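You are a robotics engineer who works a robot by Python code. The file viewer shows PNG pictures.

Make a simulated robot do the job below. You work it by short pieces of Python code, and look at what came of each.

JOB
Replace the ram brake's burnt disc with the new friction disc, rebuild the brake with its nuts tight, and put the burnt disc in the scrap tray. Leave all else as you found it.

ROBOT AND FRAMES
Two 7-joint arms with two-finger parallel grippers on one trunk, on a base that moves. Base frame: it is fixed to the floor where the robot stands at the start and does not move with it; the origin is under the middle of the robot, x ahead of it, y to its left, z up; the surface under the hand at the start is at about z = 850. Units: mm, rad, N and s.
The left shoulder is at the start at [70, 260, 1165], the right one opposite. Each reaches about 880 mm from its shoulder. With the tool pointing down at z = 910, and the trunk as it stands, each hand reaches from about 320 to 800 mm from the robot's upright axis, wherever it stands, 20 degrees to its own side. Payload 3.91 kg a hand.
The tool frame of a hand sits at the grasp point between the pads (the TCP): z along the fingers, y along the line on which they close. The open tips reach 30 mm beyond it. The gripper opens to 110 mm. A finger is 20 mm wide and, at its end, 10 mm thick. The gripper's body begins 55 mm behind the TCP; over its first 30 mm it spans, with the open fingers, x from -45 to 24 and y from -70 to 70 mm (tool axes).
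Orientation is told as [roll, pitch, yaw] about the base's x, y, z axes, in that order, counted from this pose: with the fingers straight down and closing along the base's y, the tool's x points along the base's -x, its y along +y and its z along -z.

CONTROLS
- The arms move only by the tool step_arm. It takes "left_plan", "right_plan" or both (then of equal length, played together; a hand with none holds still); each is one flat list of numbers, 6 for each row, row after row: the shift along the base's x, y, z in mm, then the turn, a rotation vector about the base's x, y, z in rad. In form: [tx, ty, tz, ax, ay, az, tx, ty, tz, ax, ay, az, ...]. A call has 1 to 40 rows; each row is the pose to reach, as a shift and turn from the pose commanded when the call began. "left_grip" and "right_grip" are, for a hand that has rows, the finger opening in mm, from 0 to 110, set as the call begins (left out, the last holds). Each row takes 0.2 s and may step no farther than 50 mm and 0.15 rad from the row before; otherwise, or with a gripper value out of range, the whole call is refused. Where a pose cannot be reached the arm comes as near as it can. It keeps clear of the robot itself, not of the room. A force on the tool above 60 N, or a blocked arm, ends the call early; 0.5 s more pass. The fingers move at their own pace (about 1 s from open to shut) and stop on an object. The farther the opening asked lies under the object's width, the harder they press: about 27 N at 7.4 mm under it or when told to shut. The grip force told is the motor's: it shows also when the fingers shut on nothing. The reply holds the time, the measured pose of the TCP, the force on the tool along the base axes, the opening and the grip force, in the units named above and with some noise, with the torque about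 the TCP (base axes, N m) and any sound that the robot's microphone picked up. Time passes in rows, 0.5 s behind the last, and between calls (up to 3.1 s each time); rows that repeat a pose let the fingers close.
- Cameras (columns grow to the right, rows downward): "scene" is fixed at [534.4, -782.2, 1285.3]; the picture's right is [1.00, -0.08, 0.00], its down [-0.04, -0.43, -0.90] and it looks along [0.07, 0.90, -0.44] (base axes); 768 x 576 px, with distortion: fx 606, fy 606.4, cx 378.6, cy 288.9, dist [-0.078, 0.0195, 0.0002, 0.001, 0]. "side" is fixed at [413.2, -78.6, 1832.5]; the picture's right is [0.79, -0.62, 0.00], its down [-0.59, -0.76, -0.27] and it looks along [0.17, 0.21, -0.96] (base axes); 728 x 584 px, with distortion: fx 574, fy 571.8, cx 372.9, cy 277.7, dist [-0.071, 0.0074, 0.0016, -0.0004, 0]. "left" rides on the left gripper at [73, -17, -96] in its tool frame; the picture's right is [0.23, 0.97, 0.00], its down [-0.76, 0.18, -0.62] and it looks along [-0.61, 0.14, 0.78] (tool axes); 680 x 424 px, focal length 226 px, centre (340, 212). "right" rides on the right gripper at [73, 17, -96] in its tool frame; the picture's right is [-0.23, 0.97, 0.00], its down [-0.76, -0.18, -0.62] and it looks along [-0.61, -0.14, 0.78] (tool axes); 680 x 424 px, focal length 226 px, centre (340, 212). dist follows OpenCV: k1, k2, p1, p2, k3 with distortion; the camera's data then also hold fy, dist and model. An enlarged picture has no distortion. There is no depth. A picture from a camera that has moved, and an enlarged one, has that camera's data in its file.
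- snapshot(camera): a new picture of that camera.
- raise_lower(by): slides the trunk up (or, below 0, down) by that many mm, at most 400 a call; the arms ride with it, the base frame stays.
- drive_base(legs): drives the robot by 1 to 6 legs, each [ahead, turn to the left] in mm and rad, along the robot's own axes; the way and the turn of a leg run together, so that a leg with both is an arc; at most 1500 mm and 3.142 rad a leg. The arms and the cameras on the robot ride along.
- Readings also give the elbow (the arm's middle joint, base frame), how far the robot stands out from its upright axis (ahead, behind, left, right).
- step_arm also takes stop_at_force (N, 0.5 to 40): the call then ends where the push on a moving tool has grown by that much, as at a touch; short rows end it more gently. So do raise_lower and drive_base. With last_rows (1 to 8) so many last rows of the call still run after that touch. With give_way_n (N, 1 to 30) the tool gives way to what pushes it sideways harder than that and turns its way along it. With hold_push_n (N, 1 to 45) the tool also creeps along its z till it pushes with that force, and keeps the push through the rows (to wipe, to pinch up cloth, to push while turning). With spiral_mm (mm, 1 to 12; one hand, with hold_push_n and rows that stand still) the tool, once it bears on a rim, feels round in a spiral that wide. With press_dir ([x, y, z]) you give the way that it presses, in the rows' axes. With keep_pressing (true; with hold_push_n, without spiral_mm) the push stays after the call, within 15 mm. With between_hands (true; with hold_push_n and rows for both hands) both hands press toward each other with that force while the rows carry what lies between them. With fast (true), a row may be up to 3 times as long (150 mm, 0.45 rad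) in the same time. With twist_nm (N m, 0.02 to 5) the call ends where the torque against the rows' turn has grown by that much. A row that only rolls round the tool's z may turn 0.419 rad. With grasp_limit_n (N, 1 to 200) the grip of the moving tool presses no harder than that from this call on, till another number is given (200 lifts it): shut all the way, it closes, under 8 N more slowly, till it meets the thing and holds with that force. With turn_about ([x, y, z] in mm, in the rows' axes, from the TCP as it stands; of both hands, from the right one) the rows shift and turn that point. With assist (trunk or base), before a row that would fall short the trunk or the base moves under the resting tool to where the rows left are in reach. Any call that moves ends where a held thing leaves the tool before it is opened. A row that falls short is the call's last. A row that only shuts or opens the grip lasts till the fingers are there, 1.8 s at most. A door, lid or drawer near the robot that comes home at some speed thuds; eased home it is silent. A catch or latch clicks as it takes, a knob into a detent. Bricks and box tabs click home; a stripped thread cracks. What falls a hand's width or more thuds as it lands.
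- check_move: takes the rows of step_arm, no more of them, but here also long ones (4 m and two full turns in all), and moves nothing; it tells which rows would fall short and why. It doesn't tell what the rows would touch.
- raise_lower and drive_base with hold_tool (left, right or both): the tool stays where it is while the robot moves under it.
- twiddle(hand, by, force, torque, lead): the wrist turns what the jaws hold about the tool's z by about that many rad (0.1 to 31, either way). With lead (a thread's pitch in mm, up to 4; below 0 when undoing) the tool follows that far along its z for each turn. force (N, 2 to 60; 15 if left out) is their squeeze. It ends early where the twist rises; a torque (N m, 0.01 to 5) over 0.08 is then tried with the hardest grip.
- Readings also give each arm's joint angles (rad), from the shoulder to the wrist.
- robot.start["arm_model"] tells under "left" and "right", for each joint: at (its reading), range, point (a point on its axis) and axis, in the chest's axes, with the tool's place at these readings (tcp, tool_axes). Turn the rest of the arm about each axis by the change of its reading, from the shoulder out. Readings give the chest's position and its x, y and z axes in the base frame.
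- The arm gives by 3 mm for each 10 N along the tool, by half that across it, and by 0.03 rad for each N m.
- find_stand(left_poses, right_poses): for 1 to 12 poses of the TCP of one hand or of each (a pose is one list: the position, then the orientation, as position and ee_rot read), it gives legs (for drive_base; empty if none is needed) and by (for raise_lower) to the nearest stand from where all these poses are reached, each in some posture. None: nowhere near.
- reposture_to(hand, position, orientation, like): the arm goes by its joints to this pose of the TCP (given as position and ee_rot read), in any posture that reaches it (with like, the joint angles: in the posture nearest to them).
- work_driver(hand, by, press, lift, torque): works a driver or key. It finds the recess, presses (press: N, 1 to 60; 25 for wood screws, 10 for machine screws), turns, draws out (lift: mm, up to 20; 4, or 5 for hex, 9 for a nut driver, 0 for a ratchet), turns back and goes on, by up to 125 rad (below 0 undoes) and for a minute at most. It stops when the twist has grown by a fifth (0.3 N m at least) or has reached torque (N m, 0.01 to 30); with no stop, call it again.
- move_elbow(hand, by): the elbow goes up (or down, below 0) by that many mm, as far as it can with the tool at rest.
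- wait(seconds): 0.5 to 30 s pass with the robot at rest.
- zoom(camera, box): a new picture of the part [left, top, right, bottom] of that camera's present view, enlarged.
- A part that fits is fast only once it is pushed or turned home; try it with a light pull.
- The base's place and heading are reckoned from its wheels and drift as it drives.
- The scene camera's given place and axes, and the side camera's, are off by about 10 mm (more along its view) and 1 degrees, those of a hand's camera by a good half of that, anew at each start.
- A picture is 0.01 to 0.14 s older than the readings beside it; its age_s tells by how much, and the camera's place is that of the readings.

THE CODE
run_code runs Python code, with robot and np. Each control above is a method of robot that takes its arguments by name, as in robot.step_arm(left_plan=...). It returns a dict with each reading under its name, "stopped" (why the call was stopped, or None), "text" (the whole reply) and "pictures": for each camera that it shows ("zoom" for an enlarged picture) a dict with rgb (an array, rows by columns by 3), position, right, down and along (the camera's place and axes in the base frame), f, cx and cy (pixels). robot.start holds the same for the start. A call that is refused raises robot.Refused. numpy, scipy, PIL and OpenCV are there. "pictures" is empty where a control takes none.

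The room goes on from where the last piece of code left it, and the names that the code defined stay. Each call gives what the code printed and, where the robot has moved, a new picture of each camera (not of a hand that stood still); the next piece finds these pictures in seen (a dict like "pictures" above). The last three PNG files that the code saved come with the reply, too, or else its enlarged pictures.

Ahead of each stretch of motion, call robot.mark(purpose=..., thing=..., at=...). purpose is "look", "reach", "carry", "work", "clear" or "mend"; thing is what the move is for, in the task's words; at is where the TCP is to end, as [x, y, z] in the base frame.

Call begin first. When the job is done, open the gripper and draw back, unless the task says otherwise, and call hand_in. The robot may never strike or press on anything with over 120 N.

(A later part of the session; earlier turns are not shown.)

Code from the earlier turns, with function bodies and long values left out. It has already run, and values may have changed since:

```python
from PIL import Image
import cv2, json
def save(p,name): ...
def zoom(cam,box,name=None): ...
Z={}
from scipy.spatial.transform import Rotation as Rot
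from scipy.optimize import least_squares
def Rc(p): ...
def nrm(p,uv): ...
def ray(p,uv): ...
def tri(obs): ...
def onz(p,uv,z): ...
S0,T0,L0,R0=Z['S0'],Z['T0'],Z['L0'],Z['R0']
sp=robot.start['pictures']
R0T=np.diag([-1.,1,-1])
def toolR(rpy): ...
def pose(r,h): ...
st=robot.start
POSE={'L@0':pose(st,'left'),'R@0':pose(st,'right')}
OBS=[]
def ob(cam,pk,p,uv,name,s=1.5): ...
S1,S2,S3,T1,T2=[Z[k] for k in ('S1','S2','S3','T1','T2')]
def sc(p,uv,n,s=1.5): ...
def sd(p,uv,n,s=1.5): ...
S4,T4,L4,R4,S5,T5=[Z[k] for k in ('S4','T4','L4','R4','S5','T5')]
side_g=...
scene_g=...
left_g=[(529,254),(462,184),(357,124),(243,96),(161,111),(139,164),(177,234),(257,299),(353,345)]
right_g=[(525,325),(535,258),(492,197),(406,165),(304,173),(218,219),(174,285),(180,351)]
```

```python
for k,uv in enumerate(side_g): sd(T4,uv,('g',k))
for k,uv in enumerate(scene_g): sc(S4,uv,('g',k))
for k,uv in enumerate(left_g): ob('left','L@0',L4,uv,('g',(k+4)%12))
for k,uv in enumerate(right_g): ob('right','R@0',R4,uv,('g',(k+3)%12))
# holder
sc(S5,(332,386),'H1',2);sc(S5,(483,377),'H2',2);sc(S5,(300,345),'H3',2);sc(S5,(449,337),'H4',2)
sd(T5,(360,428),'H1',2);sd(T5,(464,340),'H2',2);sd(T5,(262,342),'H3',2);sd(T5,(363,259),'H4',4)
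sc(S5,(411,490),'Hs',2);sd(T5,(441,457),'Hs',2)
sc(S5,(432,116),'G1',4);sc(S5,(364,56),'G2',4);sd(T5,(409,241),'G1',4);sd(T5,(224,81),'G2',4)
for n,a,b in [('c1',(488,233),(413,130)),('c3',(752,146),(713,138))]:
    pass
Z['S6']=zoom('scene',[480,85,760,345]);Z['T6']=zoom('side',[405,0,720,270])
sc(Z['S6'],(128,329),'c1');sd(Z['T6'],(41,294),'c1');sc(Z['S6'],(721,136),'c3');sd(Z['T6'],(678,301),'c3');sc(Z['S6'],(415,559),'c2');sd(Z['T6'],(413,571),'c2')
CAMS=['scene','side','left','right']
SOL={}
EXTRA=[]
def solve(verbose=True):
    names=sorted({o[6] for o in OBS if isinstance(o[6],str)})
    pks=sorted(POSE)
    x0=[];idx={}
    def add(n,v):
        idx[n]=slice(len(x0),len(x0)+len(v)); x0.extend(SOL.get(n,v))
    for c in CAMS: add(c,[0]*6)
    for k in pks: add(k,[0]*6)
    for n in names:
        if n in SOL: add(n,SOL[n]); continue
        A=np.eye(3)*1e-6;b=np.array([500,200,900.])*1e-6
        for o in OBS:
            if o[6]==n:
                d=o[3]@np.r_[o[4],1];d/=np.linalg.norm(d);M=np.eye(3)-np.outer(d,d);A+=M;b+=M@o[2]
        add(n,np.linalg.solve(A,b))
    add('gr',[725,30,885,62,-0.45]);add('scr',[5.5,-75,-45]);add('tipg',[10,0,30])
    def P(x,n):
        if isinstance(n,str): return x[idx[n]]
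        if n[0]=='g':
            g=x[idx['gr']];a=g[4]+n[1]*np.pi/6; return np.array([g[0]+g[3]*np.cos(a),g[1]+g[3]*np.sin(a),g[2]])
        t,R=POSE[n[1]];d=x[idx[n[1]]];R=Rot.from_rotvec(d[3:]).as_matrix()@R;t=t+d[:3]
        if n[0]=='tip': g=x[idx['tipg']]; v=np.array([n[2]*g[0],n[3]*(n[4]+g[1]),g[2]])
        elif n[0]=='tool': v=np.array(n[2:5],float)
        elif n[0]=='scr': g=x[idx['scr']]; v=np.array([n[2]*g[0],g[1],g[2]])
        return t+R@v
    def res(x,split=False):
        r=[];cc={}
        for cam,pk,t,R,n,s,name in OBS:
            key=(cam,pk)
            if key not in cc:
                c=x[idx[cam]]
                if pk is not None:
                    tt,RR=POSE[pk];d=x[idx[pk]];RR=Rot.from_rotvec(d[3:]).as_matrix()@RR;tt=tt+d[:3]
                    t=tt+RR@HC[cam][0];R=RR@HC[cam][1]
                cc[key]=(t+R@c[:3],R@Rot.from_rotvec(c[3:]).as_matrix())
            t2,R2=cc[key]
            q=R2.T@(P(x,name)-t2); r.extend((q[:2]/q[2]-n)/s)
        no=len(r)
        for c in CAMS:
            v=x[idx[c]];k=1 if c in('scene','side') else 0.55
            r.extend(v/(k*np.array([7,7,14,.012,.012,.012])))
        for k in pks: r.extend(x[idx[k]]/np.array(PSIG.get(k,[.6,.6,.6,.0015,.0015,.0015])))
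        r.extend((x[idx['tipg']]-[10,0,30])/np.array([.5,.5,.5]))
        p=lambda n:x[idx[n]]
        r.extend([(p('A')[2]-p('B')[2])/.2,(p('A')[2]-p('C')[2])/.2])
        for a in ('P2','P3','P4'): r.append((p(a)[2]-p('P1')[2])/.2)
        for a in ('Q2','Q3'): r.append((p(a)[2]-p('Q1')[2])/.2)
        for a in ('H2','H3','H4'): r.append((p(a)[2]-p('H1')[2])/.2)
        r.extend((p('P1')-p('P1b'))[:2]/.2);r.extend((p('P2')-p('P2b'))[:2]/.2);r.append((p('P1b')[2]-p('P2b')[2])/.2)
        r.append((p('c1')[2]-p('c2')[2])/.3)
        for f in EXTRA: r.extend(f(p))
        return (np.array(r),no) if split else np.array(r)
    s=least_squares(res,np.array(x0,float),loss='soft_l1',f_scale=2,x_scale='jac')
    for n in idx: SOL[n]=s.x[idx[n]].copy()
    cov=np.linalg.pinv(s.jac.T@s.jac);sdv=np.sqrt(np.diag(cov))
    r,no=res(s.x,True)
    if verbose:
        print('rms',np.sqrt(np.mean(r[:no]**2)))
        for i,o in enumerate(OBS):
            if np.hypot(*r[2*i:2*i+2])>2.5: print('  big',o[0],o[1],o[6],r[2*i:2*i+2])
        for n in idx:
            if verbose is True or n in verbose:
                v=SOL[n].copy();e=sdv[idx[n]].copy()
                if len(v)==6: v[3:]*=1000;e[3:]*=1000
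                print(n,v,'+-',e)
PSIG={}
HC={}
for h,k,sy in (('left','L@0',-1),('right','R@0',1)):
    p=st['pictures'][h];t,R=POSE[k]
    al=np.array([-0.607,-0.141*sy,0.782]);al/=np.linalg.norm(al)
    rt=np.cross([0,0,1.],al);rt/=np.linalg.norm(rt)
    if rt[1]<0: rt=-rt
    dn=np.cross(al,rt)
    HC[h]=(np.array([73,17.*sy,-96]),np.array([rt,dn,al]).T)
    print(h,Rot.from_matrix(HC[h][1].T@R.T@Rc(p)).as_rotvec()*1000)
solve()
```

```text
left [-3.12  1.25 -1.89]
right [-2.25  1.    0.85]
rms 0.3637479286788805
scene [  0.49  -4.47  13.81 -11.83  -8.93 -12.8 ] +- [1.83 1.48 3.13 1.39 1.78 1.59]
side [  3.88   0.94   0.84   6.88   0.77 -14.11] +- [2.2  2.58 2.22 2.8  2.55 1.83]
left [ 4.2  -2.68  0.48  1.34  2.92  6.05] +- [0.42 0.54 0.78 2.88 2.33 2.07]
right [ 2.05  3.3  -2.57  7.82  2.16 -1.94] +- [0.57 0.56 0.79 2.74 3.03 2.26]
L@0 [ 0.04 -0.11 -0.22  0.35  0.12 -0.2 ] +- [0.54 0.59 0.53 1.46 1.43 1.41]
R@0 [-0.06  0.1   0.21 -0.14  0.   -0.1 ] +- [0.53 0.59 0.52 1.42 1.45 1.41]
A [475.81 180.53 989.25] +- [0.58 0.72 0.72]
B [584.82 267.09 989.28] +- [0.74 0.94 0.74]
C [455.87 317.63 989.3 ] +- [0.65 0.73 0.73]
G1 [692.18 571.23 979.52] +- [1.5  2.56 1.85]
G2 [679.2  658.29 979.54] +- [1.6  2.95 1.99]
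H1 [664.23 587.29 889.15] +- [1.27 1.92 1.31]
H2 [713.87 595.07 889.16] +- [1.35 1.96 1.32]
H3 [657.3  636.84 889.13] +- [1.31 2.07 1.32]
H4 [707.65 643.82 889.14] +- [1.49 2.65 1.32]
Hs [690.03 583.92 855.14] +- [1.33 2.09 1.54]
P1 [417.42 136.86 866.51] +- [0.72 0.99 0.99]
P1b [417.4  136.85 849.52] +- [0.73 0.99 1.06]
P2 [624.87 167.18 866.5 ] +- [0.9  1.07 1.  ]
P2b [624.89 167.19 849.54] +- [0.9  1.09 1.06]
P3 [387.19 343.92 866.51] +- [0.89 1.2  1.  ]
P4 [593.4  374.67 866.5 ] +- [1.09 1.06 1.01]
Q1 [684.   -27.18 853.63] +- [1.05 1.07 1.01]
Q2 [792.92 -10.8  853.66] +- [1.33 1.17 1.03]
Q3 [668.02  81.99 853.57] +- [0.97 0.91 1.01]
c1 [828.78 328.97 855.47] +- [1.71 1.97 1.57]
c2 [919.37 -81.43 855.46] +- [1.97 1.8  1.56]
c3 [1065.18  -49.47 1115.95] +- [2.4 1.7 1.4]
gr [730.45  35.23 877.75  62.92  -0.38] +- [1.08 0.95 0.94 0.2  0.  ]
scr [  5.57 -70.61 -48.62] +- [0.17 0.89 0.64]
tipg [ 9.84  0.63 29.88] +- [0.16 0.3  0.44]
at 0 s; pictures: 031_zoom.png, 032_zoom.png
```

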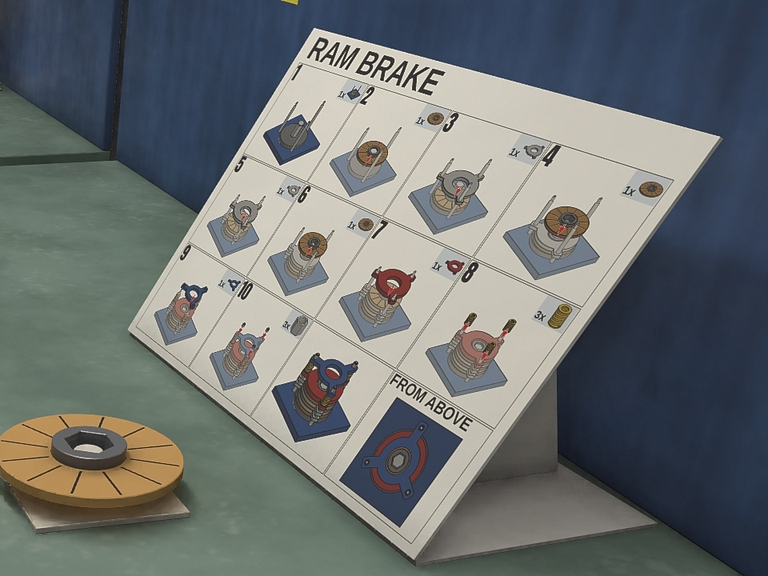

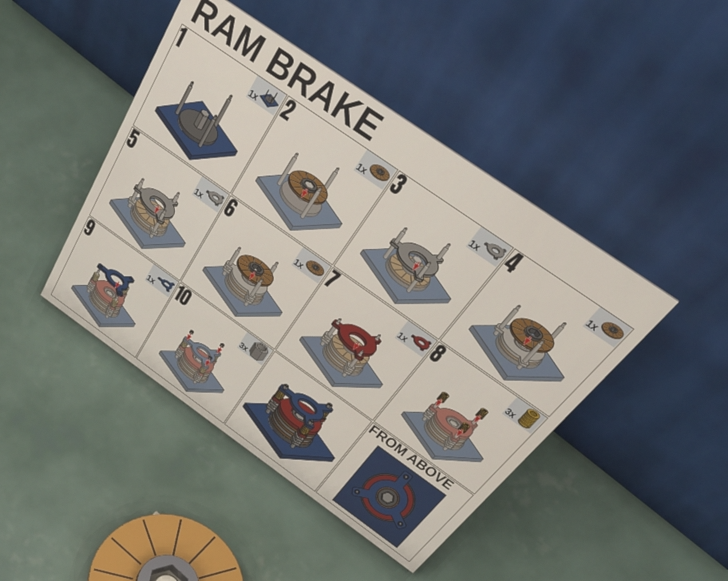

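```python
def fix(p,cam,pk=None,tp=None):
    q=dict(p);c=SOL[cam];t=np.array(p['position'],float);R=Rot.from_matrix(Rc(p)).as_matrix()
    if pk is not None:
        tt,RR=POSE[pk];d=SOL[pk];RR=Rot.from_rotvec(d[3:]).as_matrix()@RR;tt=tt+d[:3]
        t=tt+RR@HC[cam][0];R=RR@HC[cam][1]
    if tp is not None:
        tt,RR=tp; t=tt+RR@HC[cam][0];R=RR@HC[cam][1]
    q['position']=t+R@c[:3];R=R@Rot.from_rotvec(c[3:]).as_matrix()
    q['right'],q['down'],q['along']=R.T
    return q
def proj(p,X):
    X=np.atleast_2d(np.array(X,float));q=(X-p['position'])@Rc(p)
    if 'dist' in p:
        K=np.array([[p['f'],0,p['cx']],[0,p['fy'],p['cy']],[0,0,1]])
        return cv2.projectPoints(q,np.zeros(3),np.zeros(3),K,np.array(p['dist']))[0].reshape(-1,2)
    return q[:,:2]/q[:,2:]*p['f']+[p['cx'],p['cy']]
def oncyl(p,uv,c,r):
    o,d=ray(p,uv);e=o[:2]-np.array(c[:2]);a=d[:2]@d[:2];b=2*e@d[:2];cc=e@e-r*r
    D=b*b-4*a*cc
    t=(-b-np.sqrt(max(D,0)))/(2*a);return o+t*d
def axdist(p,uv,c):
    o,d=ray(p,uv);e=np.array(c[:2])-o[:2];t=e@d[:2]/(d[:2]@d[:2]);X=o+t*d
    return round(float(np.linalg.norm(X[:2]-c[:2])),2),round(float(X[2]),2)
A,B,C=SOL['A'],SOL['B'],SOL['C'];CEN=(A+B+C)/3;print(CEN)
s2=fix(S2,'scene');s3=fix(S3,'scene');t0=fix(T0,'side');s4=fix(S4,'scene');t4=fix(T4,'side');s5=fix(S5,'scene');t5=fix(T5,'side')
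print('red R',axdist(s2,(61,345),CEN),axdist(s3,(59,75),CEN),'disc',axdist(s3,(65,130),CEN),axdist(s3,(70,200),CEN),'base',axdist(s3,(59,290),CEN))
print('spider R',axdist(s2,(107,190),CEN),'inner',axdist(s2,(196,177),CEN),axdist(s2,(436,177),CEN))
print('red inner',axdist(s2,(439,328),CEN),'hub',axdist(s2,(426,340),CEN))
print('spring',axdist(s2,(583,260),B),axdist(s2,(677,260),B),axdist(s2,(137,390),A),axdist(s2,(242,390),A))
print('stud',axdist(s3,(608,255),B),axdist(s3,(653,255),B),axdist(s3,(179,390),A),axdist(s3,(228,390),A))
print('nut',axdist(s2,(600,135),B),axdist(s2,(657,135),B),axdist(s2,(149,250),A),axdist(s2,(214,250),A))
for v in (141,185,216,255,286,323,351):
    print(v,oncyl(s3,(330,v),CEN,65))
print('base',oncyl(s3,(330,363),CEN,68),oncyl(s3,(330,404),CEN,68))
print('spider',oncyl(s2,(330,241),CEN,52),oncyl(s2,(330,278),CEN,52))
print('spring B',oncyl(s2,(630,229),B,12),oncyl(s2,(630,323),B,12),'A',oncyl(s2,(192,451),A,12))
print('nut',oncyl(s2,(630,166),B,7),oncyl(s2,(630,123),B,7))
D0=SOL['gr'][:3]
print('new disc R',axdist(s4,(71,255),D0),axdist(s4,(688,275),D0),'hub',axdist(s4,(258,212),D0),axdist(s4,(504,215),D0))
print(oncyl(s4,(380,396),D0,65),oncyl(s4,(380,426),D0,65),oncyl(s4,(380,266),D0,26),oncyl(s4,(380,303),D0,26))
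```

```text
[505.5  255.08 989.28]
red R (65.75, 934.29) (65.9, 932.25) disc (65.3, 917.53) (65.21, 898.57) base (69.53, 874.13)
spider R (51.88, 974.01) inner (29.64, 976.33) (30.38, 975.04)
red inner (30.24, 935.21) hub (26.84, 932.01)
spring (11.61, 948.77) (12.64, 948.8) (12.05, 946.58) (12.74, 945.62)
stud (5.59, 873.56) (6.33, 873.56) (5.39, 874.7) (6.51, 874.12)
nut (7.05, 981.8) (7.45, 981.82) (7.39, 980.93) (7.72, 980.41)
141 [509.13 190.18 934.81]
185 [508.75 190.16 923.55]
216 [508.48 190.15 915.56]
255 [508.13 190.13 905.42]
286 [507.85 190.12 897.29]
323 [507.52 190.11 887.52]
351 [507.27 190.1  880.07]
base [507.25 187.1  878.13] [506.87 187.09 867.14]
spider [510.11 203.28 975.14] [509.79 203.26 965.89]
spring B [584.77 255.09 960.8 ] [584.72 255.09 935.8 ] A [476.73 168.56 935.08]
nut [585.05 260.09 975.77] [585.07 260.09 986.93]
new disc R (66.1, 872.37) (65.72, 879.69) hub (26.24, 884.24) (26.05, 888.23)
[717.97 -28.56 876.12] [718.47 -28.66 869.2 ] [725.05   9.8  886.13] [725.68   9.67 877.44]
at 0 s; pictures: none, as the robot has not moved
```

```python
sc0=fix(sp['scene'],'scene');sd0=fix(sp['side'],'side')
print('edge',[onz(sc0,uv,850) for uv in [(226,560),(227,400),(230,170),(500,512),(767,463),(400,155)]],[onz(sd0,uv,850) for uv in [(22,100),(245,340)]])
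for k,a,b in [('tray1',(400,350),(481,392)),('tray2',(558,348),(573,325)),('tray3',(609,455),(647,422)),('tray4',(407,459),(555,492))]:
    print(k,*tri([(sc0,a),(sd0,b)]))
# handle
print('handle top corners',[onz(t5,uv,979.5) for uv in [(204,92),(238,66),(428,228),(392,258)]])
Hc=np.mean([SOL['H%d'%i] for i in (1,2,3,4)],0);print('holder',Hc)
print('shaft',axdist(s5,(383,170),Hc),axdist(s5,(407,170),Hc),axdist(s5,(379,340),Hc),axdist(s5,(403,340),Hc),'hole',axdist(s5,(357,360),Hc),axdist(s5,(424,360),Hc))
def box(c,ax,L,W,z0,z1):
    ax=np.array([np.cos(ax),np.sin(ax),0]);ay=np.array([-ax[1],ax[0],0]);c=np.array([c[0],c[1],0.])
    V=[c+ax*L/2*i+ay*W/2*j+[0,0,z] for z in (z0,z1) for i,j in((1,1),(1,-1),(-1,-1),(-1,1))]
    return [np.array([V[a],V[b]]) for a,b in [(0,1),(1,2),(2,3),(3,0),(4,5),(5,6),(6,7),(7,4),(0,4),(1,5),(2,6),(3,7)]]
def circ(c,r,z=None,n=72):
    a=np.linspace(0,2*np.pi,n+1);z=c[2] if z is None else z
    return np.c_[c[0]+r*np.cos(a),c[1]+r*np.sin(a),np.full(n+1,z)]
def draw(p,curves,name,col=(0,255,255),s=1):
    im=np.ascontiguousarray(np.asarray(p['rgb']).astype(np.uint8))
    if s!=1: im=cv2.resize(im,None,fx=s,fy=s,interpolation=cv2.INTER_CUBIC)
    else: im=im.copy()
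    for c in curves:
        uv=(proj(p,c)+.5)*s-.5
        cv2.polylines(im,[np.round(uv*16).astype(np.int32)],False,col,1,cv2.LINE_AA,4)
    Image.fromarray(im).save(name)
G=(SOL['G1']+SOL['G2'])/2;ga=np.arctan2(*(SOL['G2']-SOL['G1'])[1::-1]);print(G,np.degrees(ga))
cv=box(G,ga,100,18,961.5,979.5)+[circ(Hc,10.5),circ(Hc,8,878)]
draw(s5,cv,'a.png');draw(t5,cv,'b.png')
print(robot.find_stand(left_poses=[[686,615,985,0,0,0.15]]))
```

```text
edge [array([ 433.13, -410.43,  850.  ]), array([ 400.4 , -183.48,  850.  ]), array([251.39, 825.6 , 850.  ]), array([ 679.42, -371.06,  850.  ]), array([ 976.32, -329.69,  850.  ]), array([718.83, 962.58, 850.  ])] [array([252.51, 869.65, 850.  ]), array([346.06, 184.72, 850.  ])]
tray1 [ 608.79 -129.21  878.01] [0.4, 0.4]
tray2 [ 807.29 -139.13  879.45] [1.1, 1.1]
tray3 [ 794.28 -335.15  879.79] [0.2, 0.2]
tray4 [ 599.   -322.86  876.7 ] [2.2, 2.2]
handle top corners [array([671.84, 658.67, 979.5 ]), array([686.29, 660.53, 979.5 ]), array([700.15, 571.68, 979.5 ]), array([684.53, 569.23, 979.5 ])]
holder [685.76 615.75 889.14]
shaft (4.05, 952.02) (3.69, 952.15) (4.06, 896.1) (3.82, 896.25) hole (11.14, 889.28) (10.89, 889.69)
[685.69 614.76 979.53] 98.48365975113974
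{'stopped': None, 'text': 'legs: [[0.0, 0.464], [167.7, 0.0], [0.0, -0.464]]\nby: 0.0', 'legs': [[0.0, 0.464], [167.7, 0.0], [0.0, -0.464]], 'by': 0.0, 'pictures': {}}
at 0 s; pictures: scene, side, a.png, b.png
```

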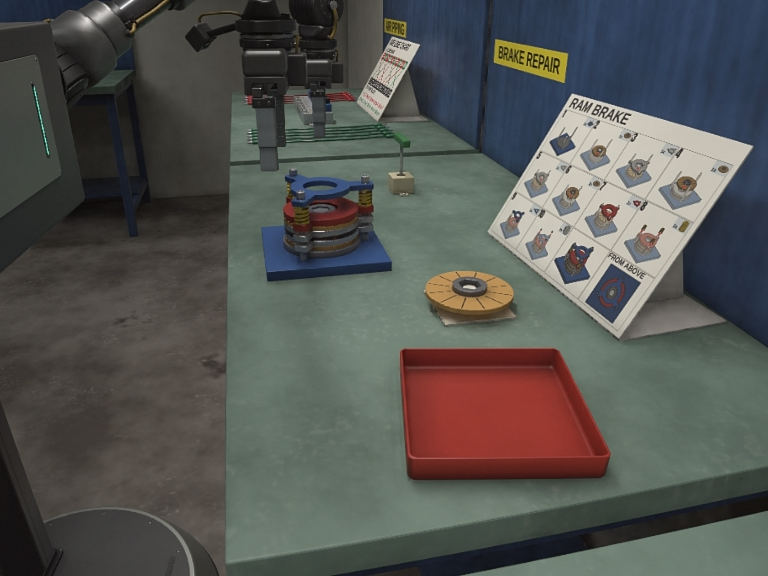

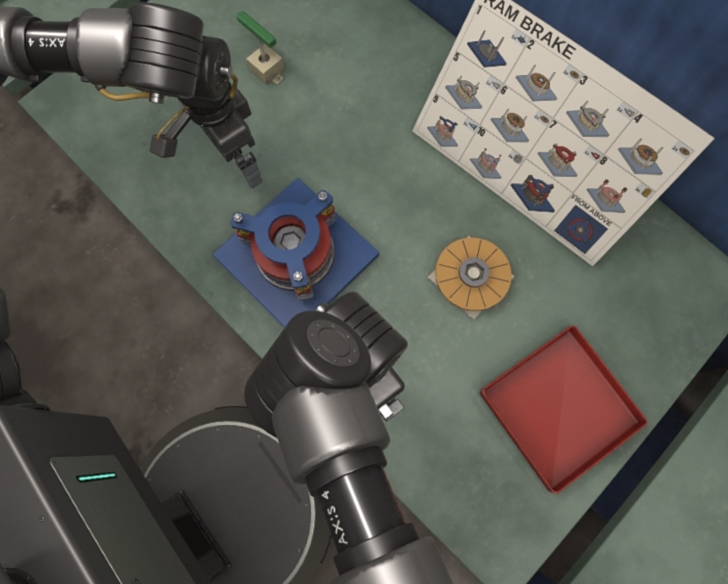

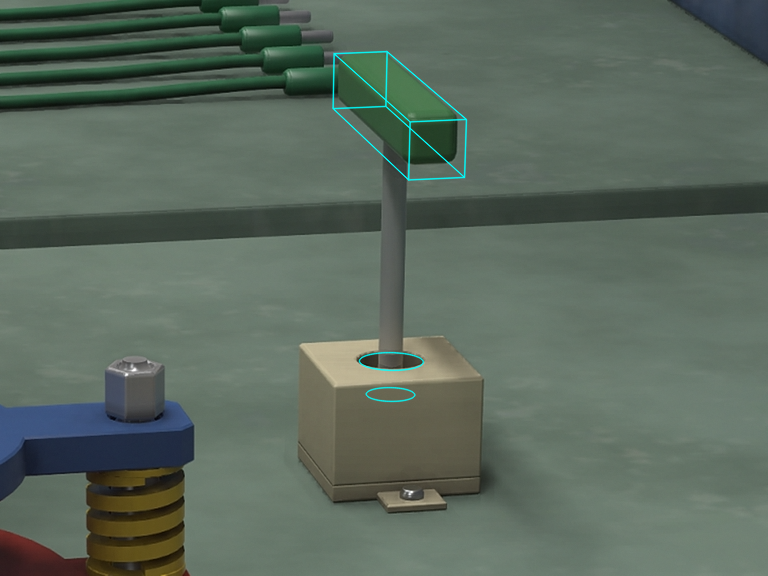

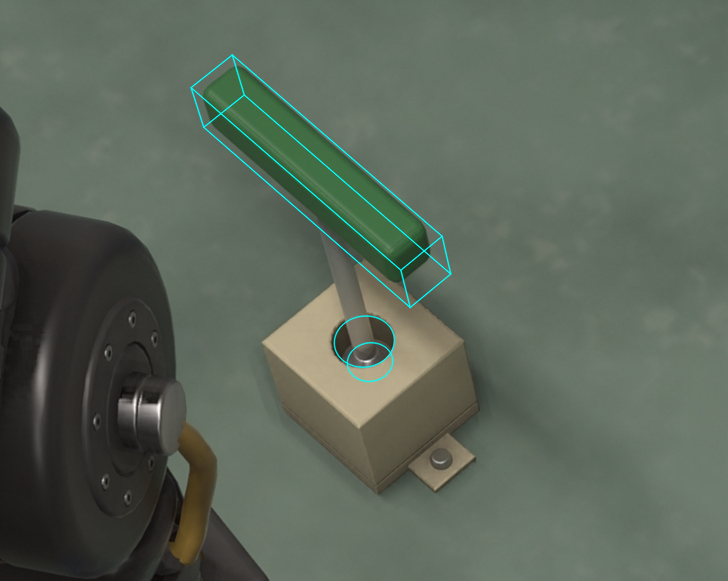

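```python
AM=st['arm_model']
def fk(h,q,pts=False):
    m=AM[h];R=np.eye(3);t=np.zeros(3);P=[];Ax=[]
    for i in range(7):
        a=np.array(m['axis'][i]);a=a/np.linalg.norm(a);p=np.array(m['point'][i])
        P.append(R@p+t);Ax.append(R@a)
        Ri=Rot.from_rotvec(a*(q[i]-m['at'][i])).as_matrix()
        t=t+R@(p-Ri@p);R=R@Ri
    T=R@np.array(m['tcp'])+t;RR=R@np.array(m['tool_axes']).T
    return (T,RR,np.array(P),np.array(Ax)) if pts else (T,RR)
def ik(h,pos,R,q0,chest,head=0,wq=0.3):
    m=AM[h];lo,hi=np.array(m['range']).T
    Rh=Rot.from_euler('z',head).as_matrix()
    pos=Rh.T@(np.array(pos)-chest);R=Rh.T@R
    def f(q):
        T,RR=fk(h,q);return np.r_[T-pos,300*Rot.from_matrix(RR@R.T).as_rotvec(),wq*(q-q0)[:6]]
    s=least_squares(f,np.clip(q0,lo+1e-3,hi-1e-3),bounds=(lo,hi))
    return s.x,np.linalg.norm(s.fun[:6])
qL=np.array(st['left_joint angles']);qR=np.array(st['right_joint angles'])
def Y(d): return toolR([0,0,np.radians(d)])
for d in (80,130):
  for dz in (0,):
    ch=np.array([d,0,1165.+dz]);print('drive',d,dz)
    for n,h,p,y in [('wr','left',[686,615,975],8.4),('wr','left',[686,615,975],-81.6),('wA','left',[476,180,1095],-100),('wB','left',[585,267,1095],-100),('wC','left',[456,318,1095],-100),('earC','left',[456,318,937],-51.6),('layC','left',[470,60,882],-51.6),('layC2','left',[470,-100,882],-51.6),('cen','left',[505,255,935],-50),('new','left',[730,35,910],-50),
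       ('earA','right',[476,180,937],-111.7),('layA','right',[490,-77,882],-111.7),('cen','right',[505,255,935],-20),('B','right',[585,267,1007],-100),('new','right',[730,35,910],-20),('tray','right',[700,-235,895],-20)]:
        q0=(qL if h=='left' else qR).copy();q0[6]+=np.radians(y)*(1 if h=='left' else -1)
        q,e=ik(h,p,Y(y),q0,ch);print(n,h,y,q,round(e,1),fk(h,q,True)[2][3]+ch)
```

```text
drive 80 0
wr left 8.4 [ 1.82  0.6  -2.57  0.44 -1.34  0.85  1.57] 10.1 [ 468.76  458.22 1220.8 ]
wr left -81.6 [ 1.82  0.6  -2.57  0.44 -1.34  0.85 -0.  ] 10.1 [ 468.77  458.21 1220.78]
wA left -100 [ 2.33  0.5  -1.84  2.24 -1.23  0.58  1.58] 0.0 [ 406.96  415.53 1397.09]
wB left -100 [ 2.27  0.57 -2.02  1.82 -1.4   0.55  0.99] 0.0 [ 413.45  441.68 1369.1 ]
wC left -100 [ 2.46  0.86 -1.99  2.34 -1.39  0.6   1.23] 0.0 [ 327.8   528.44 1366.04]
earC left -51.6 [ 2.07  0.87 -2.12  2.42 -1.23  0.1   2.15] 0.0 [ 389.8   531.66 1277.87]
layC left -51.6 [ 1.81  0.1  -1.95  2.12 -1.14  0.03  2.65] 0.0 [ 520.88  268.   1245.09]
layC2 left -51.6 [ 1.82 -0.31 -1.93  1.67 -1.12  0.2   2.65] 0.0 [ 493.32  117.42 1241.67]
cen left -50 [ 2.    0.65 -2.06  2.24 -1.19  0.13  2.23] 0.0 [ 444.42  468.34 1283.09]
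new left -50 [ 1.8  -0.22 -2.36  0.82 -1.05  0.72  1.84] 0.0 [ 509.81  155.73 1225.97]
earA right -111.7 [ 1.74 -0.4  -1.63  1.39 -1.43  0.17 -0.96] 21.0 [ 481.47  -83.99 1220.05]
layA right -111.7 [ 1.9   0.11 -2.09  2.09 -1.    0.06 -0.85] 0.0 [ 513.42 -275.23 1273.27]
cen right -20 [ 1.72 -0.4  -1.64  1.28 -1.32  0.15 -2.65] 77.9 [ 482.48  -84.01 1213.62]
B right -100 [ 1.93 -0.4  -1.76  1.11 -1.19  0.4  -1.36] 96.9 [ 466.73  -84.45 1277.96]
new right -20 [ 1.79 -0.4  -2.57  0.69 -0.84  0.91 -3.  ] 6.2 [ 488.84  -96.89 1214.67]
tray right -20 [ 2.01  0.21 -2.57  1.5  -0.69  0.44 -3.  ] 30.0 [ 499.52 -323.48 1298.73]
drive 130 0
wr left 8.4 [ 2.01  0.81 -2.46  0.89 -1.32  0.58  1.74] 0.0 [ 458.96  520.23 1261.19]
wr left -81.6 [ 2.01  0.81 -2.46  0.89 -1.32  0.58  0.17] 0.0 [ 459.07  520.12 1261.17]
wA left -100 [ 2.38  0.52 -1.79  2.42 -1.15  0.61  1.78] 0.0 [ 440.44  422.63 1409.6 ]
wB left -100 [ 2.32  0.65 -1.98  2.04 -1.37  0.55  1.15] 0.0 [ 441.32  465.57 1373.76]
wC left -100 [ 2.71  0.86 -2.21  2.51 -1.18  0.64  1.37] 0.0 [ 327.57  529.7  1399.74]
earC left -51.6 [ 2.33  0.73 -2.57  2.51 -0.89  0.04  2.17] 16.6 [ 429.95  501.13 1346.78]
layC left -51.6 [ 1.81  0.05 -1.92  2.28 -1.16 -0.03  2.85] 0.0 [ 571.15  248.77 1243.45]
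layC2 left -51.6 [ 1.83 -0.34 -1.89  1.82 -1.12  0.14  2.82] 0.0 [ 537.56  105.57 1244.24]
cen left -50 [ 2.01  0.67 -2.05  2.44 -1.19  0.08  2.4 ] 0.0 [ 488.98  474.41 1285.64]
new left -50 [ 1.82 -0.08 -2.11  1.16 -1.15  0.45  1.96] 0.0 [ 567.43  205.03 1242.58]
earA right -111.7 [ 1.75 -0.4  -1.61  1.57 -1.4   0.16 -0.78] 25.5 [ 530.55  -83.97 1225.25]
layA right -111.7 [ 1.9   0.08 -2.06  2.25 -1.01 -0.02 -0.67] 0.0 [ 563.77 -261.39 1273.08]
cen right -20 [ 1.73 -0.4  -1.62  1.42 -1.31  0.14 -2.51] 78.3 [ 531.96  -83.98 1216.97]
B right -100 [ 1.95 -0.4  -1.71  1.23 -1.21  0.38 -1.24] 87.9 [ 514.22  -84.22 1284.44]
new right -20 [ 1.85 -0.3  -2.28  0.97 -1.01  0.65 -3.  ] 0.0 [ 546.99 -127.33 1241.85]
tray right -20 [ 2.05  0.27 -2.57  1.67 -0.69  0.37 -3.  ] 8.8 [ 539.59 -344.   1312.38]
at 0 s; pictures: none, as the robot has not moved
```

```python
def f(x):
    r=[]
    for p,uvs in ((sd0,[(230,423),(313,510),(152,464),(293,575),(283,446)]),(sc0,[(100,511),(182,555),(150,521),(60,519)])):
        for uv in uvs: r.append(np.linalg.norm(onz(p,uv,x[3])[:2]-x[:2])-x[2])
    r.append(x[1]/3)
    return r
s=least_squares(f,[50,0,250,250]);print(s.x,s.fun)
print([np.linalg.norm(onz(sd0,uv,s.x[3]-30)[:2]-s.x[:2]) for uv in [(228,407),(175,422)]],[np.linalg.norm(onz(sc0,uv,s.x[3]-30)[:2]-s.x[:2]) for uv in [(218,572),(200,540)]])
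print('chest front',tri([(sc0,(36,57)),(sd0,(115,455))]))
def margin(h,p,base,z=1165.):
    m=AM[h];lo,hi=np.array(m['range']).T;mid=(lo+hi)/2
    ch=np.array([base[0],base[1],z]);Rh=Rot.from_euler('z',base[2]).as_matrix();pos=Rh.T@(np.array(p)-ch)
    q0=(qL if h=='left' else qR)[:6]
    def f(q):
        T,RR=fk(h,np.r_[q,0]);mg=np.minimum(q-lo[:6],hi[:6]-q);mg[3]=min(hi[3]-q[3],q[3]-0.5)
        return np.r_[T-pos,300*RR[:2,2],2*np.maximum(0,.45-mg)**2*5,0.05*(q-q0)]
    s=least_squares(f,q0,max_nfev=40);q=s.x;mg=np.minimum(q-lo[:6],hi[:6]-q);mg[3]=min(hi[3]-q[3],q[3]-0.5)
    return round(float(mg.min()-np.linalg.norm(s.fun[:5])/50),2),int(mg.argmin())+1
KP=[('wr','left',[686,615,975]),('wA','left',[476,180,1095]),('wB','left',[585,267,1095]),('wC','left',[456,318,1095]),('earC','left',[456,318,937]),('cenL','left',[505,255,935]),('layL','left',[450,90,882]),('newL','left',[730,35,910]),
('earA','right',[476,180,937]),('earAup','right',[476,180,1035]),('cenR','right',[505,255,935]),('layR','right',[480,-200,882]),('new','right',[730,35,910]),('tray','right',[700,-235,895])]
print([k[0] for k in KP])
for base in [(80,0,0.3),(100,30,0.3),(80,80,0.147),(100,100,0.147),(70,150,0.147),(70,150,0.0),(100,50,0.25),(60,20,0.4)]:
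    print(base,[margin(h,p,base) for n,h,p in KP])
```

```text
[-10.19  -1.12 237.73 236.83] [ 3.52  1.77 -1.36 -0.58  0.54  2.67 -4.62 -1.29 -0.64 -0.37]
[np.float64(285.667610702359), np.float64(287.5248628340514)] [np.float64(292.99915076482586), np.float64(286.6298789611863)]
chest front (array([ 173.3 ,   62.18, 1207.93]), [19.1, 19.1])
['wr', 'wA', 'wB', 'wC', 'earC', 'cenL', 'layL', 'newL', 'earA', 'earAup', 'cenR', 'layR', 'new', 'tray']
(80, 0, 0.3) [(-0.86, 3), (0.43, 5), (0.36, 3), (0.41, 5), (0.4, 4), (0.43, 5), (-1.18, 5), (-0.76, 3), (0.24, 2), (0.26, 2), (0.05, 2), (-0.05, 4), (0.36, 5), (0.31, 5)]
(100, 30, 0.3) [(-0.47, 3), (0.43, 5), (0.41, 3), (0.38, 4), (0.31, 4), (0.43, 5), (0.21, 2), (-0.61, 3), (0.29, 2), (0.33, 2), (0.13, 2), (-0.13, 4), (0.38, 5), (0.29, 5)]
(80, 80, 0.147) [(-0.05, 3), (0.43, 5), (0.4, 3), (0.3, 4), (0.23, 4), (0.43, 5), (-1.21, 6), (-0.63, 3), (0.27, 2), (0.3, 2), (0.09, 2), (0.08, 4), (0.36, 3), (0.32, 5)]
(100, 100, 0.147) [(0.19, 5), (0.43, 5), (0.43, 5), (0.24, 4), (0.17, 4), (0.41, 4), (0.17, 2), (-0.49, 3), (0.3, 2), (0.34, 2), (0.14, 2), (0.02, 4), (0.38, 3), (0.31, 5)]
(70, 150, 0.147) [(0.17, 3), (0.35, 2), (0.4, 2), (0.39, 4), (0.32, 4), (0.43, 5), (0.06, 2), (-1.38, 3), (0.43, 2), (0.44, 5), (0.27, 2), (0.17, 4), (0.35, 5), (0.29, 5)]
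(70, 150, 0.0) [(0.2, 5), (0.43, 5), (0.41, 3), (0.24, 4), (0.17, 4), (0.43, 4), (-1.32, 6), (-0.74, 3), (0.29, 2), (0.33, 2), (0.11, 2), (0.3, 4), (0.32, 3), (0.31, 5)]
(100, 50, 0.25) [(-0.28, 3), (0.43, 5), (0.42, 3), (0.33, 4), (0.26, 4), (0.43, 5), (0.2, 2), (-0.53, 3), (0.28, 2), (0.32, 2), (0.13, 2), (-0.09, 4), (0.38, 5), (0.3, 5)]
(60, 20, 0.4) [(-1.4, 3), (0.36, 2), (0.27, 2), (0.43, 5), (0.43, 5), (0.43, 5), (0.14, 2), (-1.62, 3), (0.4, 2), (0.42, 2), (0.24, 2), (-0.07, 4), (0.35, 5), (-0.59, 1)]
at 0 s; pictures: none, as the robot has not moved
```

```python
r=robot.snapshot(camera='left');print(r.keys());print(r['text'])
print([robot.snapshot(camera='left')['pictures']['left']['position'] for i in range(4)])
def TR(yaw,tilt=0):
    # tilt>0: the wrist leans toward the camera side (tool +x)
    return Y(yaw)@Rot.from_euler('y',-np.radians(tilt)).as_matrix()
def rel(p0,R0,p,R): return list(np.array(p)-p0)+list(Rot.from_matrix(R@R0.T).as_rotvec())
pl,Rl=POSE['L@0'];pr,Rr=POSE['R@0']
print(TR(-60,15)[:,2],TR(-60,15)[:,0])
for tl in (0,12):
    L=rel(pl,Rl,[398,95,1035],TR(-60,tl))+rel(pl,Rl,[398,95,937],TR(-60,tl))
    R_=rel(pr,Rr,[398,-43,1035],TR(-120,-tl))+rel(pr,Rr,[398,-43,937],TR(-120,-tl))
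    r=robot.check_move(left_plan=L,right_plan=R_);print(tl,r['text'])
    L=rel(pl,Rl,[620,95,1035],TR(-60,tl))+rel(pl,Rl,[620,95,882],TR(-60,tl))
    R_=rel(pr,Rr,[620,-43,1035],TR(-120,-tl))+rel(pr,Rr,[620,-43,882],TR(-120,-tl))
    r=robot.check_move(left_plan=L,right_plan=R_);print(tl,r['text'])
print(r.keys())
```

```text
dict_keys(['stopped', 'text', 'taken', 'pictures'])
taken
[array([ 432.6,  364.4, 1167.3]), array([ 432.6,  364.4, 1167.3]), array([ 432.6,  364.4, 1167.3]), array([ 432.6,  364.4, 1167.3])]
[ 0.13 -0.22 -0.97] [-0.48  0.84 -0.26]
0 every row is in reach
0 every row is in reach
12 every row is in reach
12 every row is in reach
dict_keys(['stopped', 'text', 'every row is in reach', 'pictures'])
at 0 s; pictures: scene, side
```

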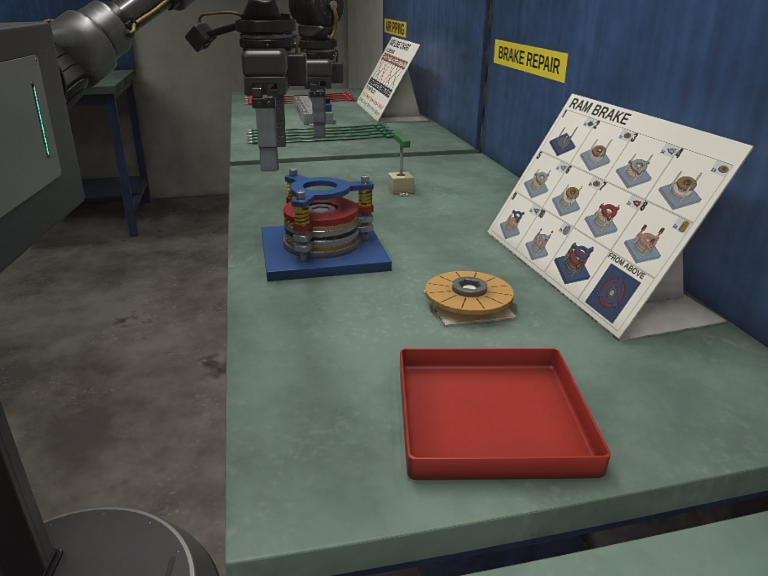

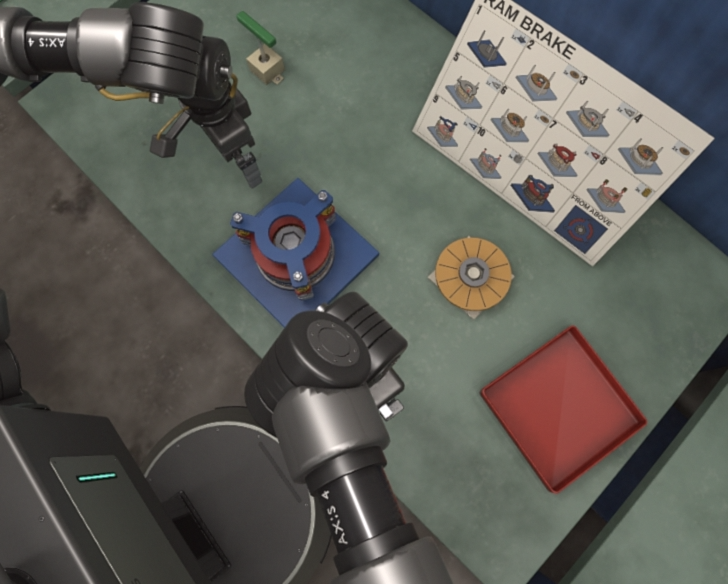

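```python
for dy in (30,50,69):
    L=rel(pl,Rl,[398,200,1035],TR(-60))+rel(pl,Rl,[398,200,1035],TR(-60))+rel(pl,Rl,[398,26+dy,1035],TR(-60))+rel(pl,Rl,[398,26+dy,937],TR(-60))
    R_=rel(pr,Rr,[398,-150,1035],TR(-150))+rel(pr,Rr,[398,-150,1035],TR(-300))+rel(pr,Rr,[398,26-dy,1035],TR(-300))+rel(pr,Rr,[398,26-dy,937],TR(-300))
    r=robot.check_move(left_plan=L,right_plan=R_);print(dy,r['text'])
```

```text
30 right hand would fall short: row 2, 3, 4 (row 2: joint 7 at its end (1 is at the shoulder); short by 0.0 mm and 0.873 rad; another posture of the arm reaches the last pose; with assist the robot looks for a place from which the rows are in reach)
50 right hand would fall short: row 2, 3, 4 (row 2: joint 7 at its end (1 is at the shoulder); short by 0.0 mm and 0.873 rad; another posture of the arm reaches the last pose; with assist the robot looks for a place from which the rows are in reach)
69 right hand would fall short: row 2, 3, 4 (row 2: joint 7 at its end (1 is at the shoulder); short by 0.0 mm and 0.873 rad; another posture of the arm reaches the last pose; with assist the robot looks for a place from which the rows are in reach)
at 0 s; pictures: scene, side
```

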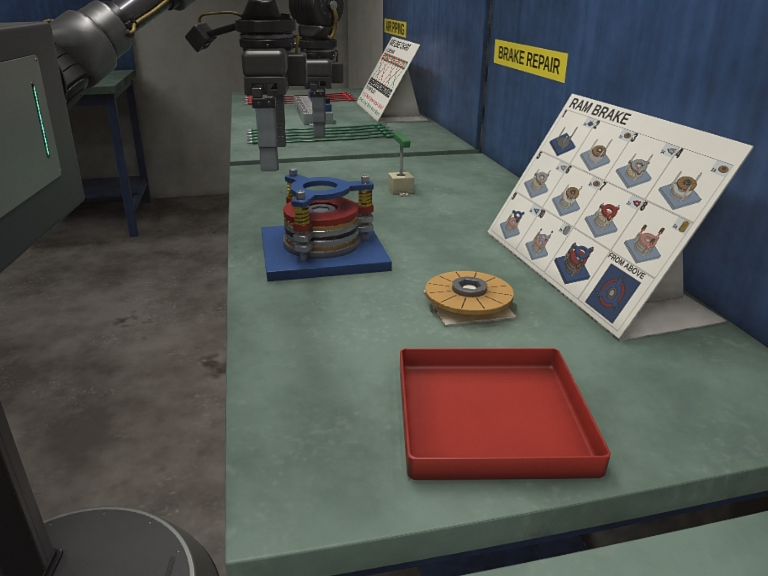

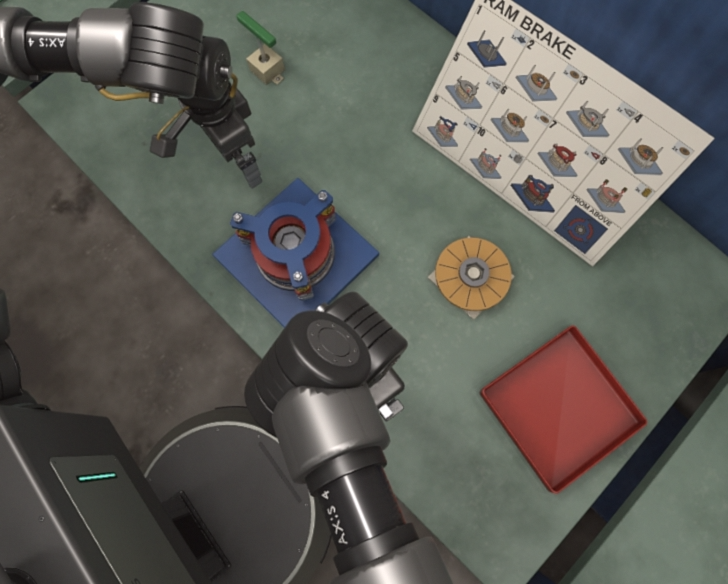

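```python
def rz(p0,p,deg): return list(np.array(p)-p0)+[0,0,np.radians(deg)]
for yr in (-120,-300):
  for dy in (10,40,55,69):
    L=rz(pl,[398,300,1035],-60)+rz(pl,[398,300,1035],-60)+rz(pl,[398,26+dy,1035],-60)+rz(pl,[398,26+dy,937],-60)
    R_=rz(pr,[398,-150,1035],yr/2)+rz(pr,[398,-150,1035],yr)+rz(pr,[398,26-dy,1035],yr)+rz(pr,[398,26-dy,937],yr)
    r=robot.check_move(left_plan=L,right_plan=R_);print(yr,dy,r['text'])
Image.new('RGB',(8,8)).save('a.png')
```

```text
-120 10 left hand would fall short: row 3, 4 (row 3: the arm would meet the other arm; short by 33.0 mm and 0.0 rad; the last pose is in reach with the trunk moved by 150.0 mm; with assist the robot looks for a place from which the rows are in reach)
right hand would fall short: row 3, 4 (row 3: the arm would meet the other arm; short by 29.0 mm and 0.0 rad; another posture of the arm reaches the last pose; with assist the robot looks for a place from which the rows are in reach)
-120 40 left hand would fall short: row 4 (row 4: the arm would meet the other arm; short by 100.0 mm and 0.0 rad; another posture of the arm reaches the last pose; with assist the robot looks for a place from which the rows are in reach)
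right hand would fall short: row 4 (row 4: the arm would meet the other arm; short by 87.0 mm and 0.0 rad; another posture of the arm reaches the last pose; with assist the robot looks for a place from which the rows are in reach)
-120 55 every row is in reach
-120 69 every row is in reach
-300 10 left hand would fall short: row 3, 4 (row 3: the arm would meet the other arm; short by 43.0 mm and 0.0 rad; the last pose is in reach with the trunk moved by 150.0 mm; with assist the robot looks for a place from which the rows are in reach)
right hand would fall short: row 3 (row 3: the arm would meet the other arm; short by 20.0 mm and 0.0 rad; another posture of the arm reaches the last pose; with assist the robot looks for a place from which the rows are in reach)
-300 40 left hand would fall short: row 4 (row 4: the arm would meet the other arm; short by 76.0 mm and 0.0 rad; another posture of the arm reaches the last pose; with assist the robot looks for a place from which the rows are in reach)
right hand would fall short: row 4 (row 4: the arm would meet the other arm; short by 76.0 mm and 0.0 rad; another posture of the arm reaches the last pose; with assist the robot looks for a place from which the rows are in reach)
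-300 55 every row is in reach
-300 69 every row is in reach
at 0 s; pictures: scene, side, a.png
```

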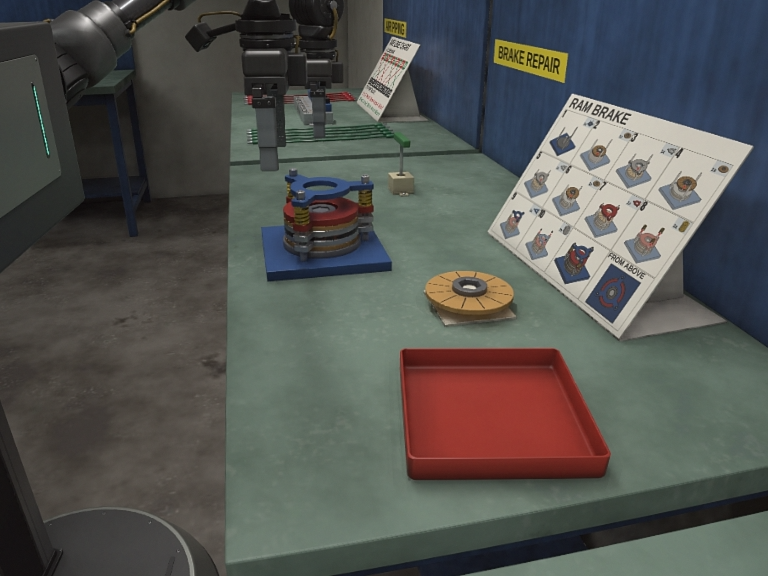

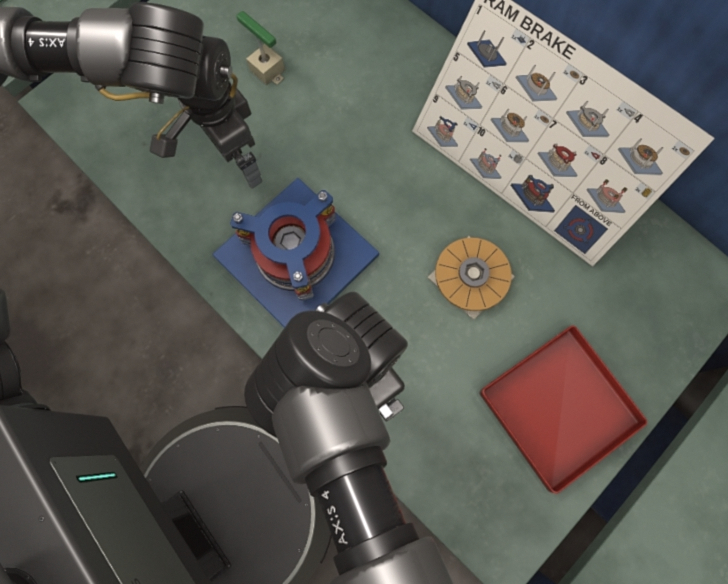

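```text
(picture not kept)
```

```python
LOG=[]
def show(r,keys=('position','ee_rot','force','ft_torque','grip_width','finger_force'),hands=('left','right')):
    print('t',r.get('t'),'stopped:',r.get('stopped'))
    for h in hands:
        print(' ',h,*[str(r.get(h+'_'+k)) for k in keys],'j7',r.get(h+'_joint angles',[0]*7)[6])
    known=('left_','right_','t:','trunk','robot x','stands','chest')
    for l in r['text'].split('\n'):
        if not l.startswith(known): print('  >',l)
robot.mark(purpose='reach',thing='T-handle wrench',at=[516,612,1073])
r=robot.drive_base(legs=[[0,1.148],[175.5,0],[0,-1.001]]);LOG.append(r)
print(r['text'])
```

```text
t: 7.3
left_position: [514.9, 600.5, 1072.7]
left_ee_rot: [0.0, 0.0, 0.132]
left_force: [-1.0, -0.5, 0.6]
left_ft_torque: [0.01, 0.01, 0.01]
left_grip_width: 110.0
left_finger_force: 0.0
left_joint angles: [2.283, 0.782, -2.128, 1.756, -1.464, 0.471, 2.429]
left_elbow: [291.2, 701.0, 1337.2]
right_position: [518.3, 211.4, 1121.1]
right_ee_rot: [0.0, 0.0, 0.132]
right_force: [-0.7, -0.9, 0.0]
right_ft_torque: [-0.01, 0.01, -0.02]
right_grip_width: 110.2
right_finger_force: 0.0
right_joint angles: [2.328, 0.01, -1.883, 1.686, -1.169, 0.717, -3.011]
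right_elbow: [444.7, -27.4, 1420.1]
trunk travel left (down, up): [-675.0, 265.0]
robot x, y, heading: [66.6, 154.8, 0.131]
stands out: [559.0, 284.0, 590.0, 324.0]
chest position: [65.4, 156.4, 1165.3]
chest axes: [[0.9913, 0.1318, -0.0002], [-0.1318, 0.9913, 0.0002], [0.0003, -0.0002, 1.0]]
at 7 s; pictures: scene, right, left, side
```

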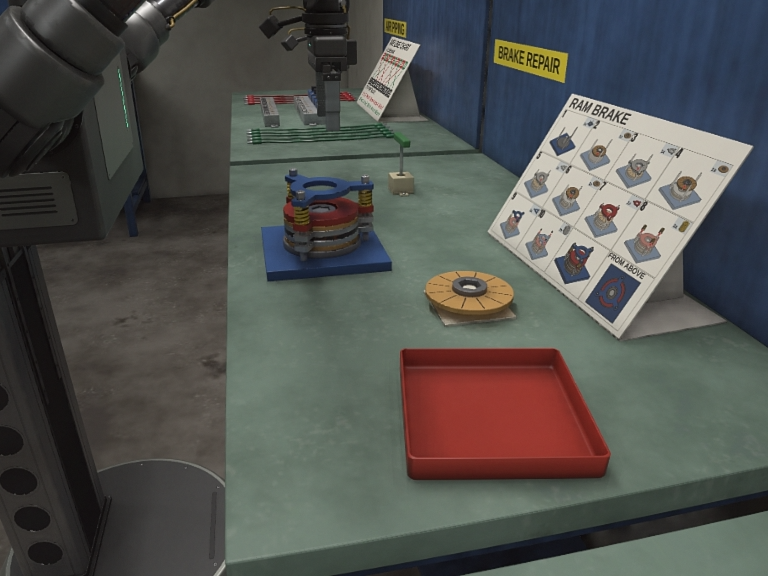

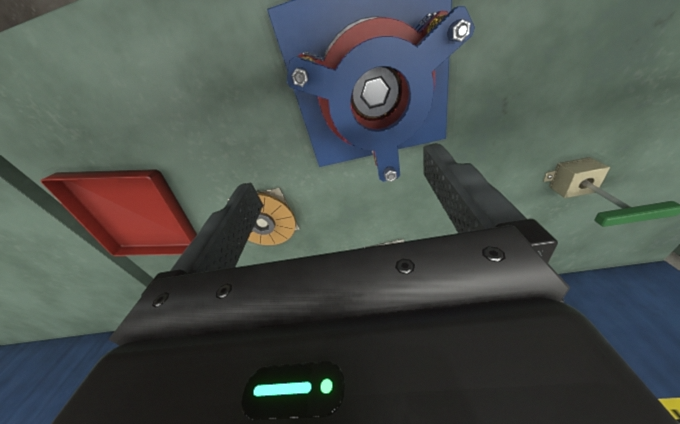

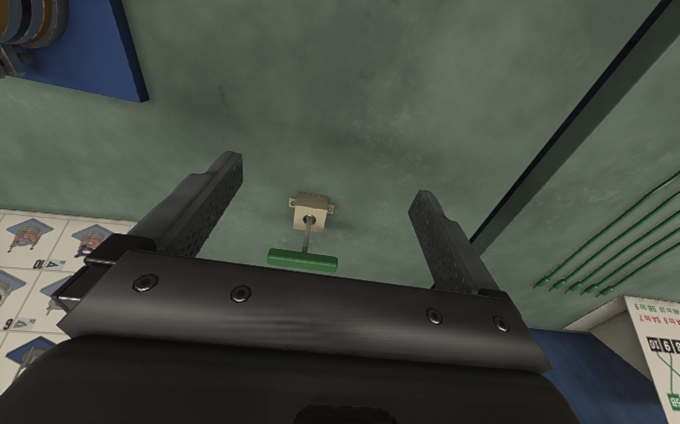

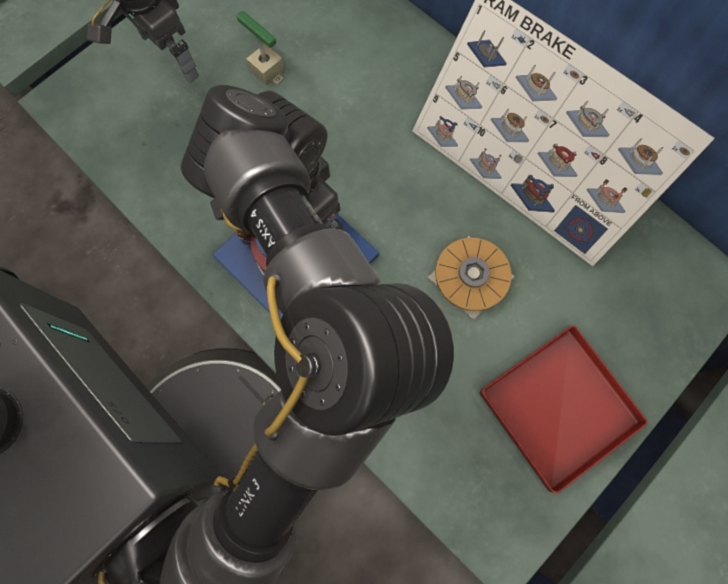

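```python
POSE['L@1']=pose(r,'left');POSE['R@1']=pose(r,'right')
Z['R10']=zoom('right',[255,0,535,190],'a.png')
Z['R11']=zoom('right',[530,145,680,239],'b.png')
Z['L10']=zoom('left',[235,185,375,280],'c.png')
for h,k in (('left','L@1'),('right','R@1')):
    p=seen[h];t,R=POSE[k]; print(R.T@(p['position']-t),Rot.from_matrix(HC[h][1].T@R.T@Rc(p)).as_rotvec()*1000)
```

```text
[ 73.64 -17.46 -94.9 ] [ 0.68  1.64 -0.87]
[ 73.6   15.52 -95.  ] [ 1.44 -0.93  0.  ]
at 7 s; pictures: a.png, b.png, c.png
```

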